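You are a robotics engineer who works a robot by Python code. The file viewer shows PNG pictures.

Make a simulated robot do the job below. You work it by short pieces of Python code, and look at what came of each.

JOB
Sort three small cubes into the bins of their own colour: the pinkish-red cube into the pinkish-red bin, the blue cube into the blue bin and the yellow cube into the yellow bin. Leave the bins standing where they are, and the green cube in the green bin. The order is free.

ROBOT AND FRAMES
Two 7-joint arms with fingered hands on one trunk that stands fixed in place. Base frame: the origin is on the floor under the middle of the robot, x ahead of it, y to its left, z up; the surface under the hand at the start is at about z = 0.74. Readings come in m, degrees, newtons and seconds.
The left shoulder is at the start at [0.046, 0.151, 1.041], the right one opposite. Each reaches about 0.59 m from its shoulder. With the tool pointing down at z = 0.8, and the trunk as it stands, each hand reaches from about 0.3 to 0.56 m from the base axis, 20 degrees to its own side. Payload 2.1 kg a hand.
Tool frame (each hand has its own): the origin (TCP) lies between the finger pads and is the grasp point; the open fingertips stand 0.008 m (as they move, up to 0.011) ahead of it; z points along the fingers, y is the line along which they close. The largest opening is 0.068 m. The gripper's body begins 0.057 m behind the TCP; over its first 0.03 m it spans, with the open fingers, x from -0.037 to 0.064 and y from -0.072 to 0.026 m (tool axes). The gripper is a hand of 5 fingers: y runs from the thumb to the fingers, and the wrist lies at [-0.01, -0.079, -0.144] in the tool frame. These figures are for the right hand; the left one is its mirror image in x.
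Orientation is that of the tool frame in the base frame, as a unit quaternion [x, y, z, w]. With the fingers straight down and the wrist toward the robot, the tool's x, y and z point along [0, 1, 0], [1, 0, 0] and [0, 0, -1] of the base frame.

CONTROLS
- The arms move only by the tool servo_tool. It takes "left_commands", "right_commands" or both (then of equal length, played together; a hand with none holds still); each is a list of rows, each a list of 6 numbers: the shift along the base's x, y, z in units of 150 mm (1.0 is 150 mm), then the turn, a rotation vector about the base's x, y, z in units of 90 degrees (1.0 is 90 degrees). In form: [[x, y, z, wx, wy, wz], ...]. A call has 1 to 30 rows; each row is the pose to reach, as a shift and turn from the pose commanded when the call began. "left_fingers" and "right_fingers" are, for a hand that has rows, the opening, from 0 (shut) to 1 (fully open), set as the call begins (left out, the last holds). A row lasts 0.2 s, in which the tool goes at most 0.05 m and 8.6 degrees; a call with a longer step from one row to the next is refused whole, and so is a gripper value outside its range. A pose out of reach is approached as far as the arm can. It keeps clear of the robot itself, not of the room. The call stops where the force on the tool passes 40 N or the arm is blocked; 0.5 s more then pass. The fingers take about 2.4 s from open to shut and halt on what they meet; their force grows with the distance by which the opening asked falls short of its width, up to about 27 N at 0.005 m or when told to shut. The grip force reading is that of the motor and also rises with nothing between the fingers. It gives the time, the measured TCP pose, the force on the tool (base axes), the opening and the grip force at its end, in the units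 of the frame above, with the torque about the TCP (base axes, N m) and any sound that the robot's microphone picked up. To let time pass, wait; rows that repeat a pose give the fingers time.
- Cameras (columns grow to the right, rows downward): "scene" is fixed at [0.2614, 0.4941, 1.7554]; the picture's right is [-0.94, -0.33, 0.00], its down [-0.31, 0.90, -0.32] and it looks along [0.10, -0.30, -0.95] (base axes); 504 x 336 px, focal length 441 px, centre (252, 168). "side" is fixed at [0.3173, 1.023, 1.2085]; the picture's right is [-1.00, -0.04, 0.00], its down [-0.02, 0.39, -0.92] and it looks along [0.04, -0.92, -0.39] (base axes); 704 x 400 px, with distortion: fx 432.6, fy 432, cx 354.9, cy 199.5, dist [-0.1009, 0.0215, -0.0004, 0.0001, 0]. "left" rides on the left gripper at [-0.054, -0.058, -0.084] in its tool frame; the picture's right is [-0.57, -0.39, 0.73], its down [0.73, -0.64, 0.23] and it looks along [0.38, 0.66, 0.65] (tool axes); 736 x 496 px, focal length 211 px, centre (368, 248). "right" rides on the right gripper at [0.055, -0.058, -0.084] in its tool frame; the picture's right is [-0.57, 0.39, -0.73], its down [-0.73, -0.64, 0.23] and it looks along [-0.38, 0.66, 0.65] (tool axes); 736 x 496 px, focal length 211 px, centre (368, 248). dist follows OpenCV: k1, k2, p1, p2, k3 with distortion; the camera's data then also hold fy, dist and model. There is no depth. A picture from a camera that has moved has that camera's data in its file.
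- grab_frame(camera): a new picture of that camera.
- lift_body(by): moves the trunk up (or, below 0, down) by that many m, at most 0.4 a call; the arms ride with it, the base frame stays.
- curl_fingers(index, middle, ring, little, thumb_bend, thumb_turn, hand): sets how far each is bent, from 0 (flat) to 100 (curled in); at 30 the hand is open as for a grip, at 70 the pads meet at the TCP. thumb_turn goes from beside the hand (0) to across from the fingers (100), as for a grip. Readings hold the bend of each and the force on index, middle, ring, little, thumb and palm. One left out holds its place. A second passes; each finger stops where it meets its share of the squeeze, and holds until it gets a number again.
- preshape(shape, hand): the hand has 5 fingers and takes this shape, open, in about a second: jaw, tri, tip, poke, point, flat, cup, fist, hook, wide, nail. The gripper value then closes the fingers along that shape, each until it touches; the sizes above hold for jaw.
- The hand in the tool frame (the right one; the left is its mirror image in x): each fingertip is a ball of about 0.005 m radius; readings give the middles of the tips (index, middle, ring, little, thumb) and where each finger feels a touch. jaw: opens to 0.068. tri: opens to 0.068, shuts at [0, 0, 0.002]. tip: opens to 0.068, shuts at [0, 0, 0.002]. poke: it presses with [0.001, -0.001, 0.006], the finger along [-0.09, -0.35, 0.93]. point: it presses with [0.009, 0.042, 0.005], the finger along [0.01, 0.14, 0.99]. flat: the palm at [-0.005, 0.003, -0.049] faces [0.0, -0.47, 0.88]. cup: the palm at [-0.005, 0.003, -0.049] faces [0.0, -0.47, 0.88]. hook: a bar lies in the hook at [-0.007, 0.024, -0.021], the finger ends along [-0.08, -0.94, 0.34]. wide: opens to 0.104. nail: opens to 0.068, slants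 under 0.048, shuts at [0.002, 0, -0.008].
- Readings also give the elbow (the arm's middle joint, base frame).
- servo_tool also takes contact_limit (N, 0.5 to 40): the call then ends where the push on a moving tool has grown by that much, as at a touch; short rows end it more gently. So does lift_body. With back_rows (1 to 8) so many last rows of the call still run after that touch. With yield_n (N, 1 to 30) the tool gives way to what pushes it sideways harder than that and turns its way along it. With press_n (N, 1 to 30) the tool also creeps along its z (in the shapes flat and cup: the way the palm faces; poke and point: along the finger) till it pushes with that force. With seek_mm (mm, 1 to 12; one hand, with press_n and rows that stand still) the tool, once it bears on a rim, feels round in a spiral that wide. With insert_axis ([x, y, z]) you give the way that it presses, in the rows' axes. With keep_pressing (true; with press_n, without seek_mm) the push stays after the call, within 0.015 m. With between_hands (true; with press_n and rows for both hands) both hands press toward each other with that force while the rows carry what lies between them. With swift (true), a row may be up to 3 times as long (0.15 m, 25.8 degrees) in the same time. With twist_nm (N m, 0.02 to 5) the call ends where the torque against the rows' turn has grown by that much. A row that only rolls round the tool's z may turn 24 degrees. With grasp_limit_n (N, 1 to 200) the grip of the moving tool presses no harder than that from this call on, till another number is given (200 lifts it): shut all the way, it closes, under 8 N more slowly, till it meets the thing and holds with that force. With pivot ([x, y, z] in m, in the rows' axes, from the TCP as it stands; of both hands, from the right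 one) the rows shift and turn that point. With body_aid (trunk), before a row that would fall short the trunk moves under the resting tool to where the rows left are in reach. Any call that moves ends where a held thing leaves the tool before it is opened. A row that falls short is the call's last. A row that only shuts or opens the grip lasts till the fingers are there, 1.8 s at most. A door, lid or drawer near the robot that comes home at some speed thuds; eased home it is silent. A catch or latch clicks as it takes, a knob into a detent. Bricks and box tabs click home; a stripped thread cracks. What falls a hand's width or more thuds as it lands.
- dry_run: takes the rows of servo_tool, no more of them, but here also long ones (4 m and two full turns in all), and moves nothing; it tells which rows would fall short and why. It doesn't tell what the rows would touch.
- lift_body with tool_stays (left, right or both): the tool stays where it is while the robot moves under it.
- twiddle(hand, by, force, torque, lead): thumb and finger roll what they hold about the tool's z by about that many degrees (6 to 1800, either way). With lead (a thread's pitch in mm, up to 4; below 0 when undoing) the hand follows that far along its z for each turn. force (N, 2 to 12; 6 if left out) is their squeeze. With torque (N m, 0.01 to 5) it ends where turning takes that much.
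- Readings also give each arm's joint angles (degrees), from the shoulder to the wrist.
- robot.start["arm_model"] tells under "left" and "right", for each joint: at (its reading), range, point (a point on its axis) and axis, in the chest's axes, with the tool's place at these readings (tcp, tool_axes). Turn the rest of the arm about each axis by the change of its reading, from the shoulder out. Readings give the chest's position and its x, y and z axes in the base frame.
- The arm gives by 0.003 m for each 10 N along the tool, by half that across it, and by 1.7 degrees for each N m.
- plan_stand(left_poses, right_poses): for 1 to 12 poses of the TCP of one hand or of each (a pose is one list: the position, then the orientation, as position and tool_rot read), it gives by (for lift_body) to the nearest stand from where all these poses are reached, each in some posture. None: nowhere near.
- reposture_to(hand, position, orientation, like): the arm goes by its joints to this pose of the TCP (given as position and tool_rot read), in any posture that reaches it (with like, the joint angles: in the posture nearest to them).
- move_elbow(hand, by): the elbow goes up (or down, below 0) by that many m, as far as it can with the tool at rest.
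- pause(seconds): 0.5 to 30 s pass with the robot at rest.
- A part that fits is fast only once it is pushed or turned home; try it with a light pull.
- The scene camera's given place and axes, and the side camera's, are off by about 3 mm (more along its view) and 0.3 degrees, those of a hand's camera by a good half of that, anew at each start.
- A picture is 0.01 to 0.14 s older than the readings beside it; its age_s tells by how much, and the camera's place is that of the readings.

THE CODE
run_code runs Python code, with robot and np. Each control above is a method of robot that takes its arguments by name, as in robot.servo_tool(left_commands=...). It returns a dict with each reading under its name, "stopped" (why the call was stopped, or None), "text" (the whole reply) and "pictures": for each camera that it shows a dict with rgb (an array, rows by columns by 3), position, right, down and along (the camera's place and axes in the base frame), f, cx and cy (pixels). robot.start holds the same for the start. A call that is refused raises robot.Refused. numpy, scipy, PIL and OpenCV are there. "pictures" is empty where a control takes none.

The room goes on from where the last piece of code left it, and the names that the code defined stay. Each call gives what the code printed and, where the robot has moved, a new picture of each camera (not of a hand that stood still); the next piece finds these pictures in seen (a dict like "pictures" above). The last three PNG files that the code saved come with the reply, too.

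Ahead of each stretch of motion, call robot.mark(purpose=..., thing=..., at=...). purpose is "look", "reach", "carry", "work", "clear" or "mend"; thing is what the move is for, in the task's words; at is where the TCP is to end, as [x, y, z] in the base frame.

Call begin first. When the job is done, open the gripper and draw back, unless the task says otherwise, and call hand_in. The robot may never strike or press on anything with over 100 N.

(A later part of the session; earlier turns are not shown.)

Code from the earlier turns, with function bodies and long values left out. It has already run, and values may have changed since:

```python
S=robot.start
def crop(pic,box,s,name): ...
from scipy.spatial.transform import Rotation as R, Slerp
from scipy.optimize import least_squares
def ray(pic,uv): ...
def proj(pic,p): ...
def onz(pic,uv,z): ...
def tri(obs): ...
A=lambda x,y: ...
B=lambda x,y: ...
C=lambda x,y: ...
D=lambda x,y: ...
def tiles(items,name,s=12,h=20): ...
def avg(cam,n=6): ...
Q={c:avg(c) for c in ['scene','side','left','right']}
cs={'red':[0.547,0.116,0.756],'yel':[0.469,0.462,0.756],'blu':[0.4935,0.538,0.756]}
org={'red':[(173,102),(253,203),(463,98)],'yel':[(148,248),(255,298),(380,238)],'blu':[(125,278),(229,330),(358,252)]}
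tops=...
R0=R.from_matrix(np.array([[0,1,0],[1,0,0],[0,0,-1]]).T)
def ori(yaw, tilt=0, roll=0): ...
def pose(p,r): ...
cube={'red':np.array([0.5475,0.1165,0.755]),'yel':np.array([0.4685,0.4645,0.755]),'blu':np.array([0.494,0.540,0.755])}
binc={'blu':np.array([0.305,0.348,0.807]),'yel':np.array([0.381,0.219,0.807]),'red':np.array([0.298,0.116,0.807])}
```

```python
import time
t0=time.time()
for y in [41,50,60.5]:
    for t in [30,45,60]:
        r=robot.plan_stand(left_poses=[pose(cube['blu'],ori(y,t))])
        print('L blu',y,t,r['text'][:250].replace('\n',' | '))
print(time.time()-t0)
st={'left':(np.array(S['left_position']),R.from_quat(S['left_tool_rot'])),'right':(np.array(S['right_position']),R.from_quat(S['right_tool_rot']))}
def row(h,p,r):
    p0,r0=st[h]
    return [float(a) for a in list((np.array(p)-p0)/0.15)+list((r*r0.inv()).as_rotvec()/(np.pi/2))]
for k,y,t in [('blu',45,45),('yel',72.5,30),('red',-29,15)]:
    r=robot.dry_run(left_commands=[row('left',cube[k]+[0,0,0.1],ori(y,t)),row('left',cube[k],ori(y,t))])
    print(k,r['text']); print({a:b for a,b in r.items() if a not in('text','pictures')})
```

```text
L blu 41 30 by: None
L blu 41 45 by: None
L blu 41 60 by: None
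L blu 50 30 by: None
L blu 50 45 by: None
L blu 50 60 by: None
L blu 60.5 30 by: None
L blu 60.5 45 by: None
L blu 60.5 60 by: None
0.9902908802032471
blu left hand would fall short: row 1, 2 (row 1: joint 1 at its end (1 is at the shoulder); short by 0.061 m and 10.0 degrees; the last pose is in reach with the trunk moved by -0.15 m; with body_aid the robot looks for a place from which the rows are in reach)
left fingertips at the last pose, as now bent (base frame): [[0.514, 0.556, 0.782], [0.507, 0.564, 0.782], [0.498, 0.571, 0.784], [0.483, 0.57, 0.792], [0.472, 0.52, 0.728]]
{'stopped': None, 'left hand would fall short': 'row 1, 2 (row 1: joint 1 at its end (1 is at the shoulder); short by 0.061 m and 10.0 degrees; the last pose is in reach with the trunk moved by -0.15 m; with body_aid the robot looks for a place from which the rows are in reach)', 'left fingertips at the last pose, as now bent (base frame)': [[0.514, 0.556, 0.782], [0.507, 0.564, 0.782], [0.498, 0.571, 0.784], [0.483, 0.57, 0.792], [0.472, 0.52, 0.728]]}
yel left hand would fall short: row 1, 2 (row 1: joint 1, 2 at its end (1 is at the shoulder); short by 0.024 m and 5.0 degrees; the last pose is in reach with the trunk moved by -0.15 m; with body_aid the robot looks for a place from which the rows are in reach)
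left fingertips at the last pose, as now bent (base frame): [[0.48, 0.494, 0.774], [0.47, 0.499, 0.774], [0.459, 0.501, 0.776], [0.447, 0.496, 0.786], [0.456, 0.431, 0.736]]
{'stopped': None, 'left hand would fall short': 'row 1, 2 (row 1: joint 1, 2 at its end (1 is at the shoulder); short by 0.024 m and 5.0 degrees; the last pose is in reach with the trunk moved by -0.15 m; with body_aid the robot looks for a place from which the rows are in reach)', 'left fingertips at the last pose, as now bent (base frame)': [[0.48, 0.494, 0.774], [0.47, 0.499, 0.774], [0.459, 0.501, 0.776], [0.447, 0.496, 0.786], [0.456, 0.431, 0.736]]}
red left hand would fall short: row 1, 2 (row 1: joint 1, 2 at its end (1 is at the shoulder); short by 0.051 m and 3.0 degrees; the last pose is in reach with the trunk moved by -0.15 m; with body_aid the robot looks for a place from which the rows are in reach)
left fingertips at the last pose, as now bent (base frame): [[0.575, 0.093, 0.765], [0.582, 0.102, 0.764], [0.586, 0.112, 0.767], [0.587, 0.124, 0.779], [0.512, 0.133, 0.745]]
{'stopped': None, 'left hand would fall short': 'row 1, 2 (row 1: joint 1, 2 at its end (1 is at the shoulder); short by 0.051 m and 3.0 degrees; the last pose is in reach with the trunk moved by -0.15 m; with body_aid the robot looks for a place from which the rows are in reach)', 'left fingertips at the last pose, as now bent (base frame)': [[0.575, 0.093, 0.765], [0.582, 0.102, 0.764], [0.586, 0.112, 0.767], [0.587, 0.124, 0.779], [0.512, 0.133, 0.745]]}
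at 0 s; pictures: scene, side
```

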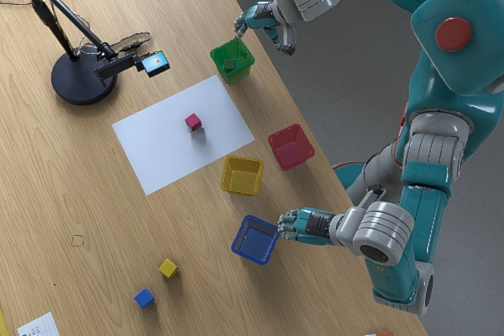

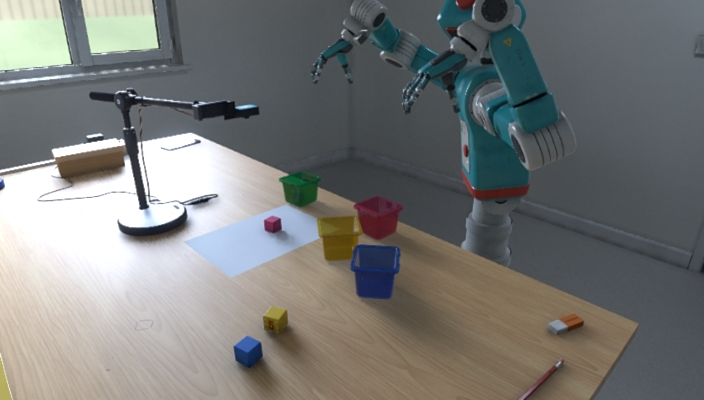

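```python
for k,ys in [('blu',[60.5,-29.5]),('yel',[72.5,-17.5]),('red',[-29,61])]:
  for y in ys:
    for t in [0,10,20,30,40]:
        r=robot.dry_run(left_commands=[row('left',cube[k],ori(y,t))])
        print(k,y,t,r['text'].split('\n')[0][28:].replace('with body_aid the robot looks for a place from which the rows are in reach',''))
for y in [-29,61]:
    for t in [0,10,20,30,40]:
        r=robot.dry_run(right_commands=[row('right',cube['red'],ori(y,t))])
        print('R red',y,t,r['text'].split('\n')[0][28:].replace('with body_aid the robot looks for a place from which the rows are in reach',''))
```

```text
blu 60.5 0 row 1 (row 1: joint 1 at its end (1 is at the shoulder); short by 0.146 m and 19.0 degrees; no clear posture reaches the last pose from here; )
blu 60.5 10 row 1 (row 1: joint 1 at its end (1 is at the shoulder); short by 0.126 m and 16.0 degrees; no clear posture reaches the last pose from here; )
blu 60.5 20 row 1 (row 1: joint 1 at its end (1 is at the shoulder); short by 0.117 m and 16.0 degrees; no clear posture reaches the last pose from here; )
blu 60.5 30 row 1 (row 1: joint 1 at its end (1 is at the shoulder); short by 0.115 m and 16.0 degrees; no clear posture reaches the last pose from here; )
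blu 60.5 40 row 1 (row 1: joint 1 at its end (1 is at the shoulder); short by 0.116 m and 18.0 degrees; the last pose is in reach with the trunk moved by -0.2 m; )
blu -29.5 0 row 1 (row 1: joint 1, 5 at its end (1 is at the shoulder); short by 0.199 m and 13.0 degrees; no clear posture reaches the last pose from here; )
blu -29.5 10 row 1 (row 1: joint 1, 5 at its end (1 is at the shoulder); short by 0.199 m and 13.0 degrees; no clear posture reaches the last pose from here; )
blu -29.5 20 row 1 (row 1: joint 1, 5 at its end (1 is at the shoulder); short by 0.201 m and 15.0 degrees; no clear posture reaches the last pose from here; )
blu -29.5 30 row 1 (row 1: joint 1, 5 at its end (1 is at the shoulder); short by 0.205 m and 19.0 degrees; no clear posture reaches the last pose from here; )
blu -29.5 40 row 1 (row 1: joint 5 at its end (1 is at the shoulder); short by 0.216 m and 23.0 degrees; no clear posture reaches the last pose from here; )
yel 72.5 0 row 1 (row 1: joint 1 at its end (1 is at the shoulder); short by 0.086 m and 15.0 degrees; no clear posture reaches the last pose from here; )
yel 72.5 10 row 1 (row 1: joint 1 at its end (1 is at the shoulder); short by 0.078 m and 13.0 degrees; the last pose is in reach with the trunk moved by -0.15 m; )
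yel 72.5 20 row 1 (row 1: joint 1 at its end (1 is at the shoulder); short by 0.076 m and 13.0 degrees; the last pose is in reach with the trunk moved by -0.1 m; )
yel 72.5 30 row 1 (row 1: joint 1 at its end (1 is at the shoulder); short by 0.081 m and 15.0 degrees; the last pose is in reach with the trunk moved by -0.15 m; )
yel 72.5 40 row 1 (row 1: joint 1 at its end (1 is at the shoulder); short by 0.089 m and 17.0 degrees; the last pose is in reach with the trunk moved by -0.15 m; )
yel -17.5 0 row 1 (row 1: joint 1, 5 at its end (1 is at the shoulder); short by 0.125 m and 5.0 degrees; no clear posture reaches the last pose from here; )
yel -17.5 10 row 1 (row 1: joint 1, 5 at its end (1 is at the shoulder); short by 0.126 m and 6.0 degrees; no clear posture reaches the last pose from here; )
yel -17.5 20 row 1 (row 1: joint 1, 5 at its end (1 is at the shoulder); short by 0.132 m and 8.0 degrees; no clear posture reaches the last pose from here; )
yel -17.5 30 row 1 (row 1: joint 1, 5 at its end (1 is at the shoulder); short by 0.143 m and 12.0 degrees; no clear posture reaches the last pose from here; )
yel -17.5 40 row 1 (row 1: the arm is stretched; short by 0.094 m and 10.0 degrees; no clear posture reaches the last pose from here; )
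red -29 0 row 1 (row 1: joint 1, 2 at its end (1 is at the shoulder); short by 0.116 m and 6.0 degrees; the last pose is in reach with the trunk moved by -0.1 m; )
red -29 10 row 1 (row 1: joint 1, 2 at its end (1 is at the shoulder); short by 0.108 m and 7.0 degrees; the last pose is in reach with the trunk moved by -0.15 m; )
red -29 20 row 1 (row 1: joint 1 at its end (1 is at the shoulder); short by 0.123 m and 8.0 degrees; the last pose is in reach with the trunk moved by -0.1 m; )
red -29 30 row 1 (row 1: joint 1, 2, 7 at its end (1 is at the shoulder); short by 0.109 m and 9.0 degrees; the last pose is in reach with the trunk moved by -0.1 m; )
red -29 40 row 1 (row 1: joint 1, 7 at its end (1 is at the shoulder); short by 0.118 m and 11.0 degrees; the last pose is in reach with the trunk moved by -0.1 m; )
red 61 0 row 1 (row 1: joint 1, 2 at its end (1 is at the shoulder); short by 0.156 m and 19.0 degrees; no clear posture reaches the last pose from here; )
red 61 10 row 1 (row 1: joint 1, 2 at its end (1 is at the shoulder); short by 0.161 m and 19.0 degrees; no clear posture reaches the last pose from here; )
red 61 20 row 1 (row 1: joint 1, 2 at its end (1 is at the shoulder); short by 0.167 m and 20.0 degrees; no clear posture reaches the last pose from here; )
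red 61 30 row 1 (row 1: joint 1, 2 at its end (1 is at the shoulder); short by 0.174 m and 22.0 degrees; no clear posture reaches the last pose from here; )
red 61 40 row 1 (row 1: joint 1, 2 at its end (1 is at the shoulder); short by 0.183 m and 26.0 degrees; no clear posture reaches the last pose from here; )
R red -29 0  row 1 (row 1: joint 2 at its end (1 is at the shoulder); short by 0.187 m and 16.0 degrees; no clear posture reaches the last pose from here; )
R red -29 10  row 1 (row 1: joint 2 at its end (1 is at the shoulder); short by 0.175 m and 15.0 degrees; no clear posture reaches the last pose from here; )
R red -29 20  row 1 (row 1: joint 2 at its end (1 is at the shoulder); short by 0.164 m and 16.0 degrees; no clear posture reaches the last pose from here; )
R red -29 30  row 1 (row 1: joint 2 at its end (1 is at the shoulder); short by 0.157 m and 18.0 degrees; no clear posture reaches the last pose from here; )
R red -29 40  row 1 (row 1: joint 2 at its end (1 is at the shoulder); short by 0.153 m and 20.0 degrees; no clear posture reaches the last pose from here; )
R red 61 0  row 1 (row 1: joint 7 at its end (1 is at the shoulder); short by 0.155 m and 26.0 degrees; no clear posture reaches the last pose from here; )
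R red 61 10  row 1 (row 1: joint 7 at its end (1 is at the shoulder); short by 0.136 m and 23.0 degrees; no clear posture reaches the last pose from here; )
R red 61 20  row 1 (row 1: joint 7 at its end (1 is at the shoulder); short by 0.122 m and 22.0 degrees; no clear posture reaches the last pose from here; )
R red 61 30  row 1 (row 1: joint 7 at its end (1 is at the shoulder); short by 0.112 m and 21.0 degrees; no clear posture reaches the last pose from here; )
R red 61 40  row 1 (row 1: the arm is stretched; short by 0.086 m and 17.0 degrees; the last pose is in reach with the trunk moved by -0.2 m; )
at 0 s; pictures: scene, side
```

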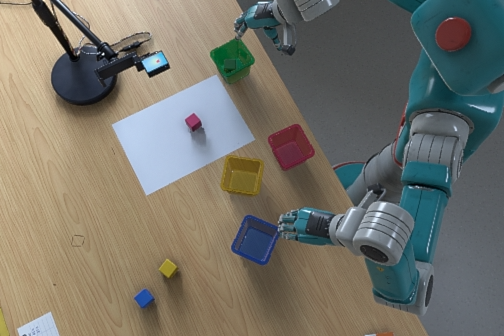

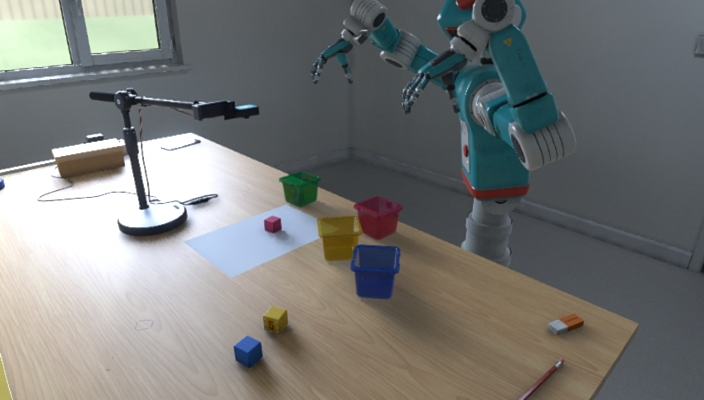

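```python
import re
WL=np.array([0.01,-0.079,-0.144])
def tcp_from_wrist(w,r): return np.array(w)-r.apply(WL)
def dr(p,r,h='left'):
    t=robot.dry_run(**{h+'_commands':[row(h,p,r)]})['text'].split('\n')[0]
    m=re.search(r'moved by (-?[\d.]+)',t)
    if m: return m.group(1)
    if 'no clear' in t: return 'X'
    if 'would fall short' in t: return 'P'
    return 'ok'
t0=time.time()
xs=[0.44,0.46,0.48,0.50,0.52,0.54,0.56,0.58,0.60,0.64]
print('   ',xs)
for Z in [1.05,0.95,0.9,0.85,0.8]:
    r=ori(0,55)
    print(Z,[(dr(tcp_from_wrist([X,0.151,Z],r),r),robot.plan_stand(left_poses=[pose(tcp_from_wrist([X,0.151,Z],r),r)])['by']) for X in xs])
print(time.time()-t0)
print([onz(Q['scene'],uv,0.741) for uv in [(237,0),(333,170),(392,333)]], onz(Q['side'],(638,324),0.741))
```

```text
[0.44, 0.46, 0.48, 0.5, 0.52, 0.54, 0.56, 0.58, 0.6, 0.64]
1.05 [('P', 0.0), ('P', None), ('X', None), ('X', None), ('X', None), ('X', None), ('X', None), ('X', None), ('X', None), ('X', None)]
0.95 [('P', -0.1), ('P', -0.1), ('-0.1', None), ('X', None), ('X', None), ('X', None), ('X', None), ('X', None), ('X', None), ('X', None)]
0.9 [('P', -0.2), ('-0.15', -0.2), ('-0.1', None), ('-0.2', None), ('X', None), ('X', None), ('X', None), ('X', None), ('X', None), ('X', None)]
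0.85 [('-0.1', -0.2), ('-0.15', -0.2), ('-0.15', None), ('-0.2', None), ('X', None), ('X', None), ('X', None), ('X', None), ('X', None), ('X', None)]
0.8 [('-0.15', -0.2), ('-0.2', -0.2), ('-0.25', None), ('-0.2', None), ('X', None), ('X', None), ('X', None), ('X', None), ('X', None), ('X', None)]
32.260711431503296
[array([ 0.5726, -0.2749,  0.741 ]), array([0.1851, 0.1162, 0.741 ]), array([-0.0361,  0.4308,  0.741 ])] [-0.1402  0.4481  0.741 ]
at 0 s; pictures: scene, side
```

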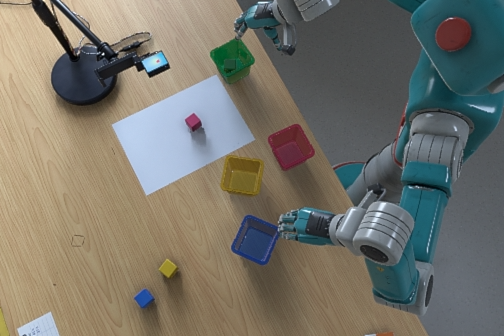

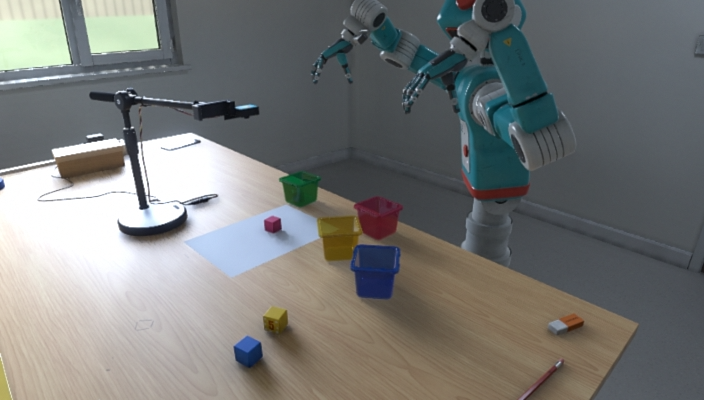

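```python
AM=S['arm_model']
def rot(a,th):
    K=np.array([[0,-a[2],a[1]],[a[2],0,-a[0]],[-a[1],a[0],0]]); return np.eye(3)+np.sin(th)*K+(1-np.cos(th))*K@K
M={}
for h in AM:
    m=AM[h]; ax=np.array(m['axis']); ax/=np.linalg.norm(ax,axis=1)[:,None]
    M[h]=dict(at=np.array(m['at']),rng=np.array(m['range']),pt=np.array(m['point']),ax=ax,tcp=np.array(m['tcp']),T=R.from_matrix(np.array(m['tool_axes']).T).as_matrix())
def chest_of(r): return np.array(r['chest position']),R.from_matrix(np.array(r['chest axes']).T).as_matrix()
CH0=chest_of(S)
def fk(q,ch,h='left'):
    m=M[h]; Rm=ch[1].copy(); t=ch[0].copy(); pts=[];axs=[]
    for i in range(7):
        pts.append(Rm@m['pt'][i]+t); axs.append(Rm@m['ax'][i])
        Ri=rot(m['ax'][i],np.radians(q[i]-m['at'][i]))
        t=t+Rm@(m['pt'][i]-Ri@m['pt'][i]); Rm=Rm@Ri
    return Rm@m['tcp']+t,Rm@m['T'],np.array(pts),np.array(axs)
p,T,pts,axs=fk(S['left_joint angles'],CH0); print(p,T,pts,sep='\n')
for e in [2,5,10,20,30,40]:
    q=np.array(S['left_joint angles']);q[3]=e; pts=fk(q,CH0)[2]; print(e,np.linalg.norm(pts[5]-pts[1]))
def chest_guess(by):
    th=np.radians(6.96-by*45)
    return np.array([0.248*np.sin(th),0.0025,1.0439+by]),rot([0,1,0],th)
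def ik(p,r,ch,q0,h='left',w=1e-5,ez=None):
    Tm=r.as_matrix(); m=M[h]
    def f(q):
        pp,T,pts,_=fk(q,ch,h)
        res=[pp-p,0.2*R.from_matrix(T@Tm.T).as_rotvec(),w*(q-q0)]
        if ez is not None: res.append([0.02*(pts[3][2]-ez)])
        return np.concatenate(res)
    s=least_squares(f,np.clip(q0,m['rng'][:,0]+.1,m['rng'][:,1]-.1),bounds=(m['rng'][:,0],m['rng'][:,1]),x_scale=50)
    return s.x,np.linalg.norm(s.fun[:6])
rng=np.random.default_rng(0)
def sols(p,r,ch,n=14,h='left',ez=None):
    out=[]
    for i in range(n):
        q0=rng.uniform(M[h]['rng'][:,0],M[h]['rng'][:,1])
        q,e=ik(p,r,ch,q0,h,w=1e-7,ez=ez)
        if e<1e-3:
            pts=fk(q,ch,h)[2]; out.append((pts[3][2],q.round(0),pts[3].round(3),pts[5].round(3)))
    for o in sorted(out,key=lambda a:a[0]): print(*o[1:])
print('red');sols(cube['red'],ori(-29,12),chest_guess(-0.12))
print('redbin');sols(binc['red']-[0,0,0.03],ori(-44,0),chest_guess(-0.12))
print('blu');sols(cube['blu']+[0,0,0.005],ori(46,38),chest_guess(-0.2))
```

```text
[0.2165 0.3408 1.0808]
[[-0.0004  1.      0.0014]
 [ 1.      0.0004  0.0009]
 [ 0.0009  0.0014 -1.    ]]
[[0.0459 0.0917 1.0418]
 [0.0459 0.1509 1.0419]
 [0.0428 0.216  1.0355]
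 [0.047  0.3707 1.0435]
 [0.0776 0.3811 1.1049]
 [0.1369 0.3505 1.2245]
 [0.1701 0.3506 1.1806]]
2 0.420713254182932
5 0.42170511656016624
10 0.4227167272059115
20 0.42232931907618976
30 0.4187327681527574
40 0.4119545779858943
red
[ 69.   8.  -7.  57.  33. -69. -27.] [0.263 0.179 0.822] [0.458 0.177 0.879]
[  69.   12.  -14.   57. -141.   67.  157.] [0.263 0.189 0.825] [0.458 0.177 0.879]
[  75.   22.  -39.   57. -123.   57.  167.] [0.263 0.22  0.844] [0.458 0.177 0.879]
[ 77.  24. -45.  57.  61. -55. -12.] [0.263 0.224 0.849] [0.458 0.177 0.879]
[ 77.  25. -46.  57.  62. -54. -11.] [0.263 0.226 0.85 ] [0.458 0.177 0.879]
[ 114.   26. -131.   57.  -43.   19.  159.] [0.273 0.228 0.946] [0.458 0.177 0.879]
[116. -15. 138.  57. -72. -48. -91.] [0.282 0.111 0.955] [0.458 0.177 0.879]
[116. -15. 139.  57. -72. -48. -91.] [0.282 0.111 0.955] [0.458 0.177 0.879]
[ 119.   20. -147.   57.   -7.   16.  136.] [0.276 0.213 0.961] [0.458 0.177 0.879]
redbin
[  43.   58.  -22.  143. -111.   84. -161.] [0.153 0.331 0.827] [0.248 0.178 0.921]
[ 48.  63. -29. 143.  70. -78.  21.] [0.151 0.34  0.845] [0.248 0.178 0.921]
[ 53.  66. -35. 143.  71. -74.  23.] [0.15  0.345 0.858] [0.248 0.178 0.921]
[  54.   67.  -37.  143. -109.   74. -157.] [0.15  0.346 0.861] [0.248 0.178 0.921]
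[-60. 106.  71. 143.  73. -52.  31.] [0.149 0.355 0.938] [0.248 0.178 0.921]
[-10. 147.   5. 143.   8.  -8. 113.] [0.162 0.268 1.082] [0.248 0.178 0.921]
blu
[ 79.  41.  16.  37.  -3. -32.   5.] [0.237 0.301 0.79 ] [0.382 0.438 0.824]
[ 78.  47.  -1.  37.   5. -32.  17.] [0.227 0.311 0.793] [0.382 0.438 0.824]
[ 86.  32.  48.  37. -19. -30. -18.] [0.255 0.282 0.798] [0.382 0.438 0.824]
[ 84.  57. -42.  37.  20. -29.  40.] [0.214 0.326 0.81 ] [0.382 0.438 0.824]
[ 87.  59. -50.  37.  23. -28.  44.] [0.212 0.327 0.814] [0.382 0.438 0.824]
[ 91.  60. -62.  37.  26. -27.  49.] [0.211 0.329 0.82 ] [0.382 0.438 0.824]
[ 97.  61. -76.  37.  30. -26.  56.] [0.21  0.33  0.827] [0.382 0.438 0.824]
[ 100.   61.  -83.   37. -148.   25. -121.] [0.21  0.331 0.83 ] [0.382 0.438 0.824]
[-65. 120.  60.  37.  39. -20.  76.] [0.212 0.329 0.848] [0.382 0.438 0.824]
[ 118.   59. -129.   37. -139.   19.  -99.] [0.214 0.327 0.852] [0.382 0.438 0.825]
[ 123.   36.  146.   37.  -27.   -7. -130.] [0.251 0.289 0.87 ] [0.382 0.438 0.824]
at 0 s; pictures: none, as the robot has not moved
```

```python
from scipy.interpolate import PchipInterpolator
def path(h,wps,step=0.035,astep=7.0,nmin=3):
    ps=[st[h][0]]+[np.array(w[0],float) for w in wps]; rs=[st[h][1]]+[w[1] for w in wps]
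    d=[max(np.linalg.norm(ps[i+1]-ps[i])/step,np.degrees((rs[i+1]*rs[i].inv()).magnitude())/astep,1e-3) for i in range(len(wps))]
    s=np.r_[0,np.cumsum(d)]; f=PchipInterpolator(s,np.array(ps)); g=Slerp(s,R.concatenate(rs))
    n=max(nmin,int(np.ceil(s[-1]))+1)
    while True:
        v=np.ones(n); v[0]=.55; v[-1]=.4
        if n>4: v[-2]=.75
        u=np.clip(np.cumsum(v)/v.sum()*s[-1],0,s[-1])
        pp=np.vstack([ps[0],f(u)]); rr=R.concatenate([rs[0],g(u)])
        if np.linalg.norm(np.diff(pp,axis=0),axis=1).max()<0.048 and np.degrees((rr[1:]*rr[:-1].inv()).magnitude()).max()<8.3: break
        n+=1
    return [row(h,pp[i],rr[i]) for i in range(1,n+1)],pp,rr
rows,pp,rr=path('right',[([0.33,-0.23,1.08],ori(0,15))],step=0.045)
print(len(rows),robot.dry_run(right_commands=rows)['text'])
ch=chest_guess(-0.12)
q0,e=ik(np.array([0.2165,0.3408,0.961]),ori(0),ch,np.array(S['left_joint angles']));print(q0,e)
for tgt in [cube['red']+[-0.02,0.01,0.10]]:
  for like in [[100,40,-90,60,95,-45,0],[110,40,-115,60,120,-35,-15]]:
    q1,e=ik(tgt,ori(-29,10),ch,np.array(like,float));print(q1,e)
    for s in np.linspace(0,1,9):
        p,T,pts,_=fk(q0+(q1-q0)*s,ch);print(p.round(3),T[:,2].round(2),pts[3].round(3),pts[5].round(3))
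```

```text
8 every row is in reach
right fingertips at the last pose, as now bent (base frame): [[0.366, -0.228, 1.089], [0.367, -0.239, 1.088], [0.367, -0.25, 1.091], [0.362, -0.26, 1.102], [0.292, -0.232, 1.069]]
[ -46.6688   79.8445  123.1028  110.9443  101.6401 -115.       13.787 ] 1.1289958978985146e-05
[110.8223  36.7665 -88.5916  65.8788  93.3276 -51.7915   0.6518] 5.231025540819513e-07
[0.217 0.341 0.961] [ 0. -0. -1.] [0.047 0.37  0.924] [0.137 0.351 1.105]
[0.239 0.356 0.931] [ 0.04 -0.22 -0.98] [0.045 0.368 0.897] [0.153 0.393 1.067]
[0.274 0.358 0.894] [ 0.08 -0.42 -0.9 ] [0.058 0.363 0.866] [0.184 0.423 1.014]
[0.323 0.336 0.858] [ 0.08 -0.58 -0.81] [0.088 0.355 0.84 ] [0.234 0.426 0.962]
[0.379 0.288 0.834] [ 0.03 -0.67 -0.74] [0.129 0.341 0.828] [0.297 0.398 0.925]
[0.429 0.224 0.825] [-0.04 -0.67 -0.74] [0.174 0.323 0.833] [0.359 0.344 0.914]
[0.466 0.162 0.826] [-0.07 -0.58 -0.81] [0.215 0.302 0.858] [0.406 0.278 0.925]
[0.496 0.123 0.833] [-0.01 -0.38 -0.93] [0.245 0.281 0.899] [0.432 0.22  0.95 ]
[0.528 0.127 0.855] [ 0.15 -0.08 -0.98] [0.257 0.261 0.95 ] [0.442 0.185 0.983]
[ 125.1038   34.1697 -116.4592   65.8746  115.4269  -39.3546   -3.8051] 1.8299797913146112e-06
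[0.217 0.341 0.961] [ 0. -0. -1.] [0.047 0.37  0.924] [0.137 0.351 1.105]
[0.243 0.348 0.927] [ 0.03 -0.26 -0.97] [0.046 0.368 0.894] [0.159 0.395 1.061]
[0.284 0.336 0.889] [ 0.05 -0.5  -0.86] [0.064 0.362 0.861] [0.199 0.42  1.001]
[0.337 0.298 0.858] [ 0.02 -0.68 -0.73] [0.099 0.352 0.836] [0.258 0.412 0.946]
[0.39  0.233 0.842] [-0.07 -0.77 -0.64] [0.145 0.335 0.828] [0.327 0.367 0.913]
[0.431 0.157 0.837] [-0.16 -0.75 -0.65] [0.193 0.314 0.842] [0.384 0.298 0.907]
[0.458 0.097 0.832] [-0.18 -0.63 -0.76] [0.231 0.292 0.877] [0.42 0.23 0.92]
[0.487 0.081 0.828] [-0.08 -0.41 -0.91] [0.252 0.271 0.927] [0.437 0.187 0.943]
[0.528 0.127 0.855] [ 0.15 -0.08 -0.98] [0.251 0.254 0.986] [0.442 0.185 0.983]
at 0 s; pictures: scene, side
```

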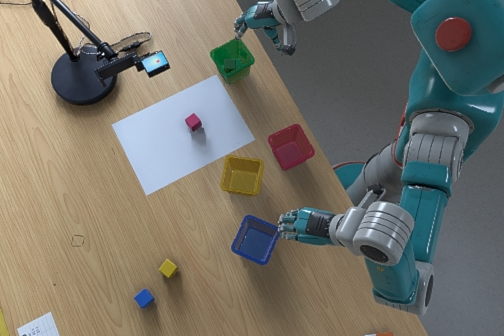

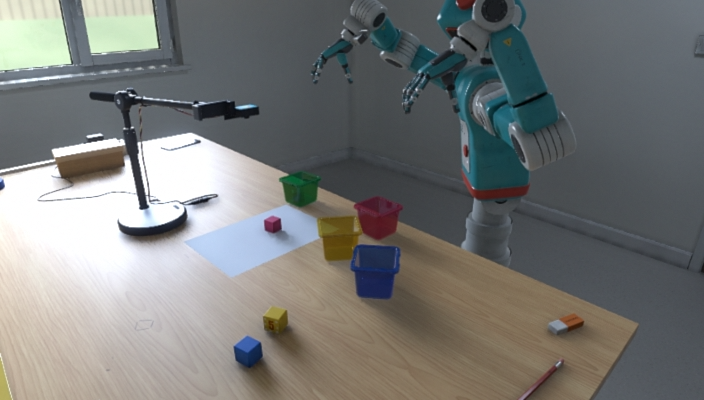

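```python
A2=lambda x,y:(Q['scene'],(20+x/6,y/6)); D2=lambda x,y:(Q['right'],(290+x/5,20+y/5))
head=[tri([A2(893,378),D2(297,566)]),tri([A2(850,303),D2(394,614)]),tri([A2(765,440),D2(266,388)]),tri([A2(902,408),D2(245,604)]),tri([A2(780,468),D2(217,432)])]
for h_ in head: print(h_)
q0=np.array(S['left_joint angles'])
tgt=np.array([0.47,0.155,0.98])
q1,e=ik(tgt,ori(-29,10),CH0,np.array([105,45,-85,85,95,-55,0.]));print(q1,e)
for s in np.linspace(0,1,9):
    p,T,pts,_=fk(q0+(q1-q0)*s,CH0);print(p.round(3),(p+T@[0,.045,0]).round(3),pts[3].round(3),pts[5].round(3))
```

```text
(array([0.5537, 0.1247, 1.0388]), [0.0008, 0.0008])
(array([0.5757, 0.1056, 1.0403]), [0.0003, 0.0003])
(array([0.5833, 0.1569, 1.0376]), [0.0012, 0.0012])
(array([0.5532, 0.1257, 1.0234]), [0.0009, 0.0009])
(array([0.5815, 0.1576, 1.023 ]), [0.0012, 0.0012])
[105.4172  49.3257 -86.3687  81.7687  90.5927 -54.0205   4.8616] 4.759119529146051e-07
[0.216 0.341 1.081] [0.261 0.341 1.081] [0.047 0.371 1.043] [0.137 0.351 1.224]
[0.245 0.342 1.056] [0.29  0.342 1.058] [0.053 0.37  1.024] [0.162 0.374 1.195]
[0.28  0.333 1.031] [0.325 0.33  1.034] [0.067 0.367 1.006] [0.195 0.386 1.162]
[0.319 0.31  1.01 ] [0.364 0.305 1.014] [0.09  0.361 0.993] [0.236 0.381 1.132]
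[0.359 0.274 0.995] [0.403 0.266 1.   ] [0.118 0.352 0.988] [0.279 0.359 1.11 ]
[0.395 0.231 0.985] [0.437 0.219 0.992] [0.147 0.34  0.993] [0.319 0.323 1.099]
[0.424 0.19  0.98 ] [0.465 0.174 0.987] [0.173 0.327 1.01 ] [0.351 0.281 1.097]
[0.448 0.162 0.977] [0.488 0.142 0.985] [0.194 0.313 1.035] [0.372 0.241 1.1  ]
[0.47  0.155 0.98 ] [0.509 0.134 0.988] [0.205 0.3   1.068] [0.385 0.214 1.108]
at 0 s; pictures: none, as the robot has not moved
```

```python
last=S
def upd(r,show=True):
    global last
    last=r
    for h in ['left','right']:
        if h+'_position' in r: st[h]=(np.array(r[h+'_position']),R.from_quat(r[h+'_tool_rot']))
    if show:
        print('stopped:',r['stopped'])
        print('\n'.join(l for l in r['text'].split('\n') if not l.startswith('right_') or l.startswith('right_position')))
    return r
robot.mark(purpose='clear',thing='room for the left arm to reach the pinkish-red cube',at=[0.33,-0.23,1.08])
r=upd(robot.servo_tool(right_commands=rows))
if r['stopped'] is None:
    robot.mark(purpose='reach',thing='pinkish-red cube',at=[0.47,0.155,0.98])
    r=upd(robot.reposture_to(hand='left',position=[0.47,0.155,0.98],orientation=[float(a) for a in ori(-29,10).as_quat()],like=[float(a) for a in q1]))
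```

```text
stopped: None
clock: 2.8
left_position: [0.2203, 0.3435, 1.0778]
left_tool_rot: [0.707, 0.707, -0.001, 0.0]
left_wrist_force: [1.1, 0.4, -0.1]
left_moment: [0.01, 0.01, 0.01]
left_gripper_width: 0.0675
left_gripper_force: 0.0
left_shape: jaw
left_bend: [30.0, 30.0, 30.0, 30.0, 30.0, 97.0]
left_finger forces: [0.1, 0.0, 0.1, 0.0, 0.0, 0.0]
left_fingertips: [[-0.0031, 0.0383, 0.002], [0.0064, 0.0395, 0.003], [0.0172, 0.0389, -0.0003], [0.028, 0.0375, -0.013], [0.0001, -0.0386, 0.0014]]
left_joint angles: [-18.8, 83.8, 88.8, 108.7, 96.0, -115.6, 13.9]
left_elbow: [0.0481, 0.3707, 1.043]
right_position: [0.3286, -0.2306, 1.0818]
right joints allow a turn about the tool's z of: [150.0, -20.0]
trunk travel left (down, up): [-0.282, 0.622]
chest position: [0.0291, 0.0002, 1.0425]
chest axes: [[0.9928, -0.0001, -0.1201], [0.0, 1.0, -0.0005], [0.1201, 0.0005, 0.9928]]
stopped: None
clock: 7.5
left_position: [0.47, 0.156, 0.98]
left_tool_rot: [0.858, 0.506, 0.043, 0.074]
left_wrist_force: [-0.5, 0.7, -0.1]
left_moment: [0.01, 0.01, 0.02]
left_gripper_width: 0.0675
left_gripper_force: 0.0
left_shape: jaw
left_bend: [30.0, 30.0, 30.0, 30.0, 30.0, 97.0]
left_finger forces: [0.1, 0.0, 0.1, 0.0, 0.0, 0.0]
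left_fingertips: [[-0.0031, 0.0383, 0.002], [0.0064, 0.0395, 0.003], [0.0172, 0.0389, -0.0003], [0.028, 0.0375, -0.013], [0.0001, -0.0386, 0.0014]]
left_joint angles: [101.7, 50.1, -79.7, 83.6, 87.2, -57.5, 5.9]
left_elbow: [0.2075, 0.3017, 1.0579]
right_position: [0.3286, -0.2311, 1.0797]
trunk travel left (down, up): [-0.282, 0.622]
chest position: [0.0306, -0.0005, 1.0419]
chest axes: [[0.9926, 0.0, -0.1214], [0.0, 1.0, 0.0003], [0.1214, -0.0003, 0.9926]]
at 8 s; pictures: scene, right, left, side
```

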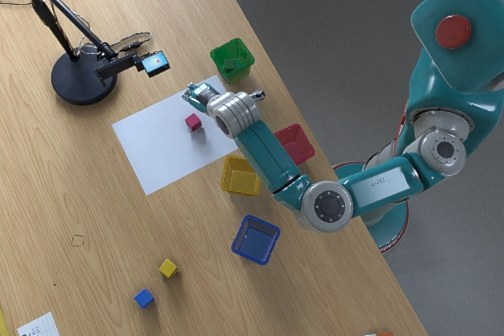

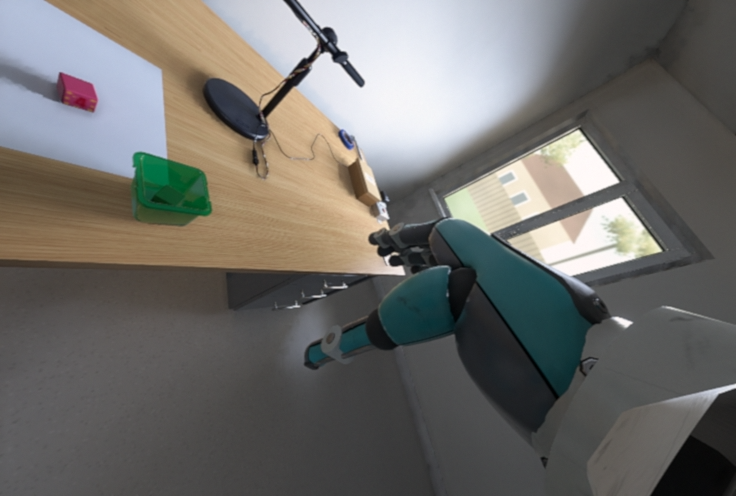

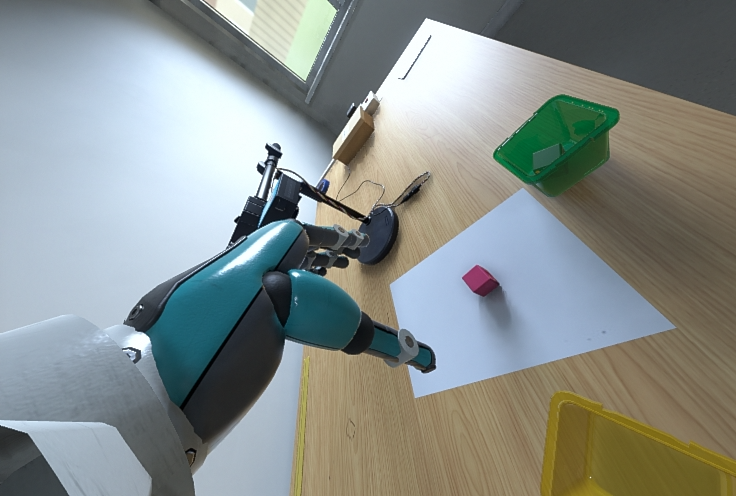

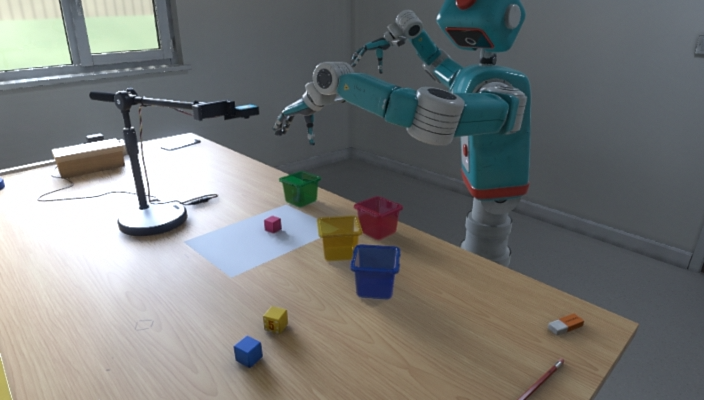

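```python
L1=seen['left']; log=[S,last]
robot.mark(purpose='reach',thing='pinkish-red cube',at=[0.47,0.155,0.87])
r=upd(robot.lift_body(by=-0.11)); log.append(r)
print(fk(r['left_joint angles'],chest_of(r))[0],fk(r['left_joint angles'],chest_of(r))[2])
```

```text
stopped: None
clock: 9.5
left_position: [0.4698, 0.1557, 0.8713]
left_tool_rot: [0.859, 0.505, 0.043, 0.075]
left_wrist_force: [0.1, -0.2, 0.2]
left_moment: [0.04, -0.03, 0.01]
left_gripper_width: 0.0675
left_gripper_force: 0.0
left_shape: jaw
left_bend: [30.0, 30.0, 30.0, 30.0, 30.0, 97.0]
left_finger forces: [0.1, 0.0, 0.1, 0.0, 0.1, 0.0]
left_fingertips: [[-0.0031, 0.0383, 0.002], [0.0064, 0.0395, 0.003], [0.0172, 0.0389, -0.0003], [0.028, 0.0375, -0.013], [0.0001, -0.0386, 0.0014]]
left_joint angles: [83.7, 46.0, -44.6, 90.6, 71.1, -75.4, 6.0]
left_elbow: [0.227, 0.2987, 0.8949]
right_position: [0.3282, -0.2308, 0.9701]
trunk travel left (down, up): [-0.172, 0.732]
chest position: [0.0459, 0.0001, 0.9326]
chest axes: [[0.9813, 0.0001, -0.1924], [0.0, 1.0, 0.0003], [0.1924, -0.0003, 0.9813]]
[0.465  0.153  0.8733] [[0.0616 0.0893 0.9296]
 [0.0616 0.1485 0.9298]
 [0.1051 0.1956 0.9165]
 [0.2242 0.2932 0.8989]
 [0.2855 0.2793 0.9282]
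 [0.3794 0.2112 1.0011]
 [0.4147 0.1919 0.9636]]
at 9 s; pictures: scene, right, left, side
```

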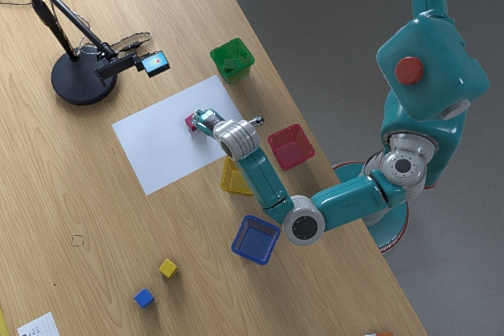

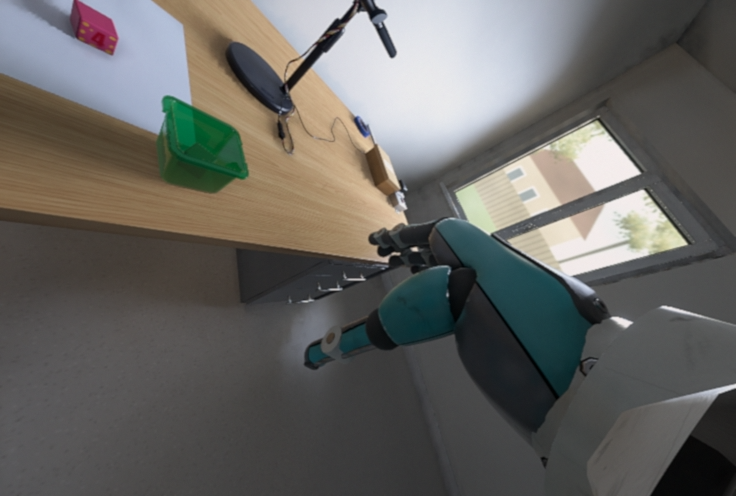

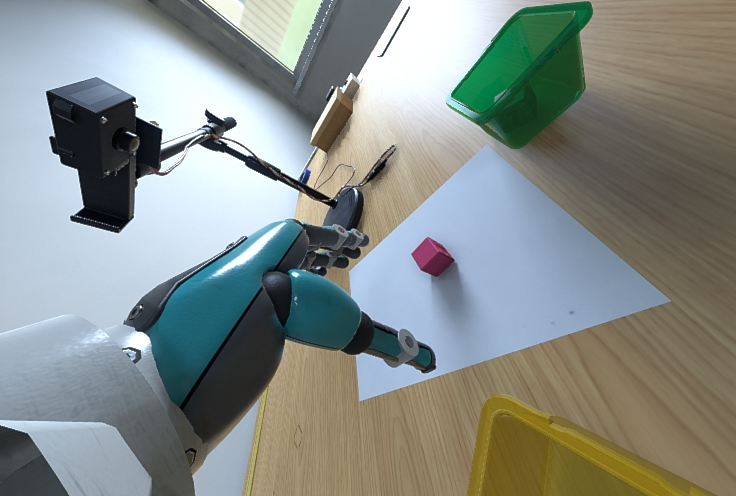

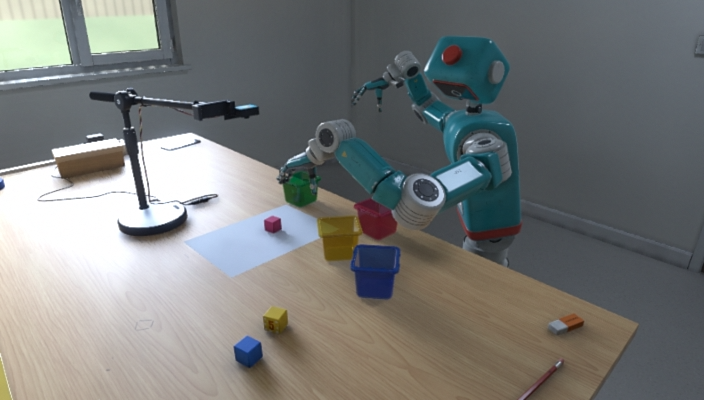

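```python
L2=seen['left']
for r_ in log: print(r_['right_joint angles'],r_['right_elbow'])
def jac(q,ch,h):
    p,T,pts,axs=fk(q,ch,h); return p,T,np.vstack([np.cross(axs,p-pts).T,axs.T]),pts
def track(q,pp,rr,ch,h='left',sub=6):
    q=np.array(q,float); off=pp[0]-fk(q,ch,h)[0]; out=[]
    for i in range(1,len(pp)):
        g=Slerp([0,1],R.concatenate([rr[i-1],rr[i]]))
        for s in list(np.linspace(0,1,sub+1)[1:])+[1,1,1]:
            p,T,J,pts=jac(q,ch,h)
            e=np.r_[pp[i-1]+(pp[i]-pp[i-1])*s-off-p,(g(s)*R.from_matrix(T).inv()).as_rotvec()]
            q=np.clip(q+np.degrees(J.T@np.linalg.solve(J@J.T+1e-5*np.eye(6),e)),M[h]['rng'][:,0],M[h]['rng'][:,1])
        out.append((q.copy(),pts,np.linalg.norm(e[:3])))
    return out
o=track(S['right_joint angles'],pp,rr,CH0,'right'); print('min-norm',o[-1][0].round(1),o[-1][1][3])
tiles([[(L1,cube['red']),(L2,cube['red'])]],'a.png',s=10,h=30)
```

```text
[122.0, 0.0, -74.7, 65.3, -107.3, 98.5, -117.7] [0.2424, -0.1276, 1.1376]
[119.3, 79.0, -66.3, 123.1, -97.7, 88.2, -136.8] [0.1027, -0.3608, 1.0739]
[95.0, 75.6, -30.7, 125.9, -98.8, 98.6, -137.1] [0.1281, -0.362, 0.9426]
min-norm [ 113.8   77.9  -60.3  122.1  -98.3   89.8 -137.6] [ 0.1068 -0.3597  1.0737]
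(np.int64(452), np.int64(253)) (np.int64(404), np.int64(229))
at 9 s; pictures: a.png
```

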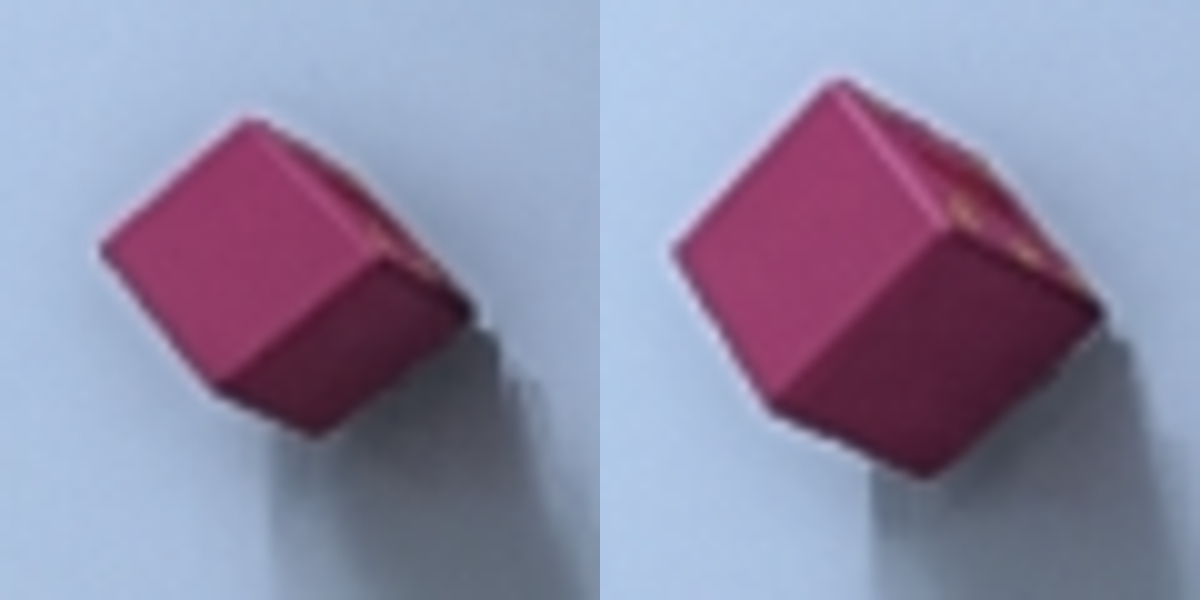

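```python
def topfit(pic,o,pts,s=10,z=0.7695):
    pts=np.array([onz(pic,(o[0]+x/s,o[1]+y/s),z) for x,y in pts]); e=np.roll(pts,-1,0)-pts
    print(pts.mean(0),np.linalg.norm(e,axis=1),(np.degrees(np.arctan2(e[:,1],e[:,0]))%90).round(0))
topfit(L1,(452,253),[(250,112),(386,253),(213,388),(96,250)])
topfit(L2,(404-60,229),[(838,70),(955,226),(773,410),(667,253)])
print(tri([(L1,(452+38.6,253+25.3)),(L2,(344+95.5,229+22.6)),(Q['left'],(463+25.3,98+14.3)),(Q['side'],(253+28,203+15.2))]))
print('paper',tri([(L1,(677,328)),(L2,(671,301)),C(661,413)]),tri([(L1,(526,188)),(L2,(487,145)),C(619,140)]))
# recentre the model on the chest's true place
def chest_of(r):
    c=np.array(r['chest position']); a=np.array(r['chest axes']); th=np.arcsin(a[2][0])
    return np.array([c[0],0.0025,c[2]+0.0015]),rot([0,1,0],th)@rot([1,0,0],-0.0024)
def chest_guess(z):
    th=np.radians(6.97+(1.042-z)*37.7)
    return np.array([0.0303+(1.042-z)*0.143,0.0025,z+0.0015]),rot([0,1,0],th)@rot([1,0,0],-0.0024)
binyaw={'blu':-4.5,'yel':10,'red':46}
def rimpts(k):
    t=np.linspace(-.043,.043,9); e=np.full(9,.043)
    xy=np.vstack([np.c_[t,e],np.c_[t,-e],np.c_[e,t],np.c_[-e,t]])
    return binc[k]+np.c_[xy,np.zeros(36)]@rot([0,0,1],np.radians(binyaw[k])).T
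RIM=np.vstack([rimpts(k) for k in binc])
HEAD=np.array([[.553,.125,1.023],[.576,.105,1.023],[.582,.158,1.023],[.58,.13,1.01],[.553,.125,1.04],[.582,.158,1.04],[.62,.17,1.02],[.65,.22,1.02]])
def segd(Pn,a,b):
    t=np.clip((Pn-a)@(b-a)/((b-a)@(b-a)),0,1); return np.linalg.norm(Pn-a-np.outer(t,b-a),axis=1).min()
def cyld(Pn,c,a,rad,hl):
    d=Pn-c; z=d@a; rr_=np.linalg.norm(d-np.outer(z,a),axis=1)
    return np.hypot(np.maximum(rr_-rad,0),np.maximum(abs(z)-hl,0)).min()
def clear(q,ch,Pn=RIM):
    p,T,pts,ax=fk(q,ch)
    return dict(up=segd(Pn,pts[1],pts[3])-0.042,el=cyld(Pn,pts[3],ax[3],0.045,0.043),fore=segd(Pn,pts[4],pts[5])-0.04,wr=segd(Pn,pts[5],pts[6])-0.035,cam=np.linalg.norm(Pn-(p+T@[-.054,-.058,-.084]),axis=1).min()-0.022)
def sim(q,pp,rr,ch,every=2):
    o=track(q,pp,rr,ch)
    for i,(q_,pts,e) in enumerate(o):
        if i%every==0 or i==len(o)-1:
            print(pp[i+1].round(3),q_.round(0),'el',pts[3].round(3),'err %.3f'%e,' '.join('%s %.3f'%kv for kv in clear(q_,ch).items()),'head %.3f'%min(clear(q_,ch,HEAD).values()))
    return o[-1][0]
def simseq(q,ch,seq,start=None,every=3):
    keep=st['left']
    if start is not None: st['left']=start
    try:
        for wps in seq:
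            rows,pp,rr=path('left',wps); q=sim(q,pp,rr,ch,every); st['left']=(pp[-1],rr[-1]); print('--')
    finally: st['left']=keep
    return q
ch=chest_of(last); q=np.array(last['left_joint angles'])
g=cube['red']+[0,0,0.001]
seq=[[(g+[-0.01,0.005,0.05],ori(-29,10)),(g,ori(-29,10))],[(g+[-0.02,0,0.07],ori(-29,10)),([0.42,0.11,0.86],ori(-36,8)),([0.305,0.116,0.845],ori(-44,5)),([0.298,0.116,0.777],ori(-44,5))]]
simseq(q,ch,seq)
p_,T_,_,_=fk(q,ch)
q2,e=ik(p_,R.from_matrix(T_),ch,q,w=1e-7,ez=1.0);print(q2)
simseq(q2,ch,seq)
```

```text
[0.5505 0.1144 0.7695] [0.028  0.0288 0.0269 0.0292] [60. 58. 61. 60.]
[0.5502 0.115  0.7695] [0.0279 0.0284 0.0282 0.0299] [58. 60. 61. 59.]
(array([0.5301, 0.1095, 0.7695]), [0.0009, 0.0008, 0.0019, 0.0033])
paper (array([0.3922, 0.103 , 0.7422]), [0.0003, 0.0002, 0.0005]) (array([ 0.5408, -0.0312,  0.7481]), [0.0018, 0.0013, 0.0009])
[0.487 0.147 0.863] [ 84.  42. -46.  84.  69. -74.   4.] el [0.235 0.282 0.898] err 0.000 up 0.056 el 0.036 fore 0.083 wr 0.114 cam 0.115 head 0.116
[0.541 0.12  0.794] [ 82.  27. -51.  59.  65. -59.  -8.] el [0.26  0.231 0.882] err 0.000 up 0.058 el 0.045 fore 0.040 wr 0.066 cam 0.079 head 0.111
[0.548 0.116 0.756] [ 79.  24. -51.  53.  65. -53. -12.] el [0.26  0.221 0.868] err 0.000 up 0.042 el 0.030 fore 0.018 wr 0.042 cam 0.065 head 0.134
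--
[0.546 0.116 0.779] [ 81.  25. -51.  56.  65. -57. -10.] el [0.261 0.225 0.877] err 0.000 up 0.050 el 0.042 fore 0.032 wr 0.058 cam 0.074 head 0.118
[0.489 0.114 0.848] [ 84.  37. -49.  84.  67. -72.   5.] el [0.244 0.267 0.892] err 0.000 up 0.054 el 0.037 fore 0.071 wr 0.103 cam 0.101 head 0.110
[0.372 0.112 0.858] [ 77.  55. -42. 122.  77. -79.  20.] el [0.195 0.321 0.891] err 0.000 up 0.064 el 0.047 fore 0.081 wr 0.113 cam 0.111 head 0.202
[0.301 0.116 0.826] [ 65.  71. -38. 143.  80. -70.  24.] el [0.142 0.352 0.897] err 0.000 up 0.107 el 0.088 fore 0.094 wr 0.083 cam 0.082 head 0.273
[0.298 0.116 0.777] [ 53.  74. -44. 144.  67. -60.  24.] el [0.127 0.356 0.887] err 0.003 up 0.115 el 0.099 fore 0.077 wr 0.035 cam 0.036 head 0.293
--
[ 131.758    51.5441 -116.7117   90.593   102.5883  -41.4675    8.16  ]
[0.487 0.147 0.863] [ 128.   47. -116.   84.  105.  -40.    6.] el [0.214 0.295 0.997] err 0.000 up 0.153 el 0.147 fore 0.149 wr 0.114 cam 0.115 head 0.116
[0.541 0.12  0.794] [ 110.   31. -111.   59.  110.  -33.   -6.] el [0.26  0.242 0.953] err 0.000 up 0.119 el 0.102 fore 0.080 wr 0.066 cam 0.079 head 0.111
[0.548 0.116 0.756] [ 103.   27. -110.   53.  112.  -30.  -11.] el [0.267 0.23  0.929] err 0.000 up 0.095 el 0.075 fore 0.044 wr 0.042 cam 0.065 head 0.134
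--
[0.546 0.116 0.779] [ 107.   29. -111.   56.  111.  -32.   -8.] el [0.264 0.235 0.943] err 0.000 up 0.110 el 0.090 fore 0.066 wr 0.058 cam 0.074 head 0.118
[0.489 0.114 0.848] [ 126.   41. -117.   84.  104.  -37.    8.] el [0.229 0.278 0.997] err 0.000 up 0.152 el 0.148 fore 0.133 wr 0.103 cam 0.101 head 0.110
[0.372 0.112 0.858] [ 143.   61. -122.  122.   92.  -43.   24.] el [0.164 0.331 1.004] err 0.000 up 0.174 el 0.164 fore 0.147 wr 0.113 cam 0.111 head 0.202
[0.301 0.116 0.826] [ 145.   75. -126.  143.   84.  -47.   28.] el [0.126 0.357 0.973] err 0.000 up 0.173 el 0.155 fore 0.126 wr 0.083 cam 0.082 head 0.273
[0.298 0.116 0.777] [ 135.   75. -132.  144.   65.  -41.   35.] el [0.132 0.357 0.958] err 0.003 up 0.157 el 0.137 fore 0.081 wr 0.035 cam 0.036 head 0.293
--
at 9 s; pictures: none, as the robot has not moved
```

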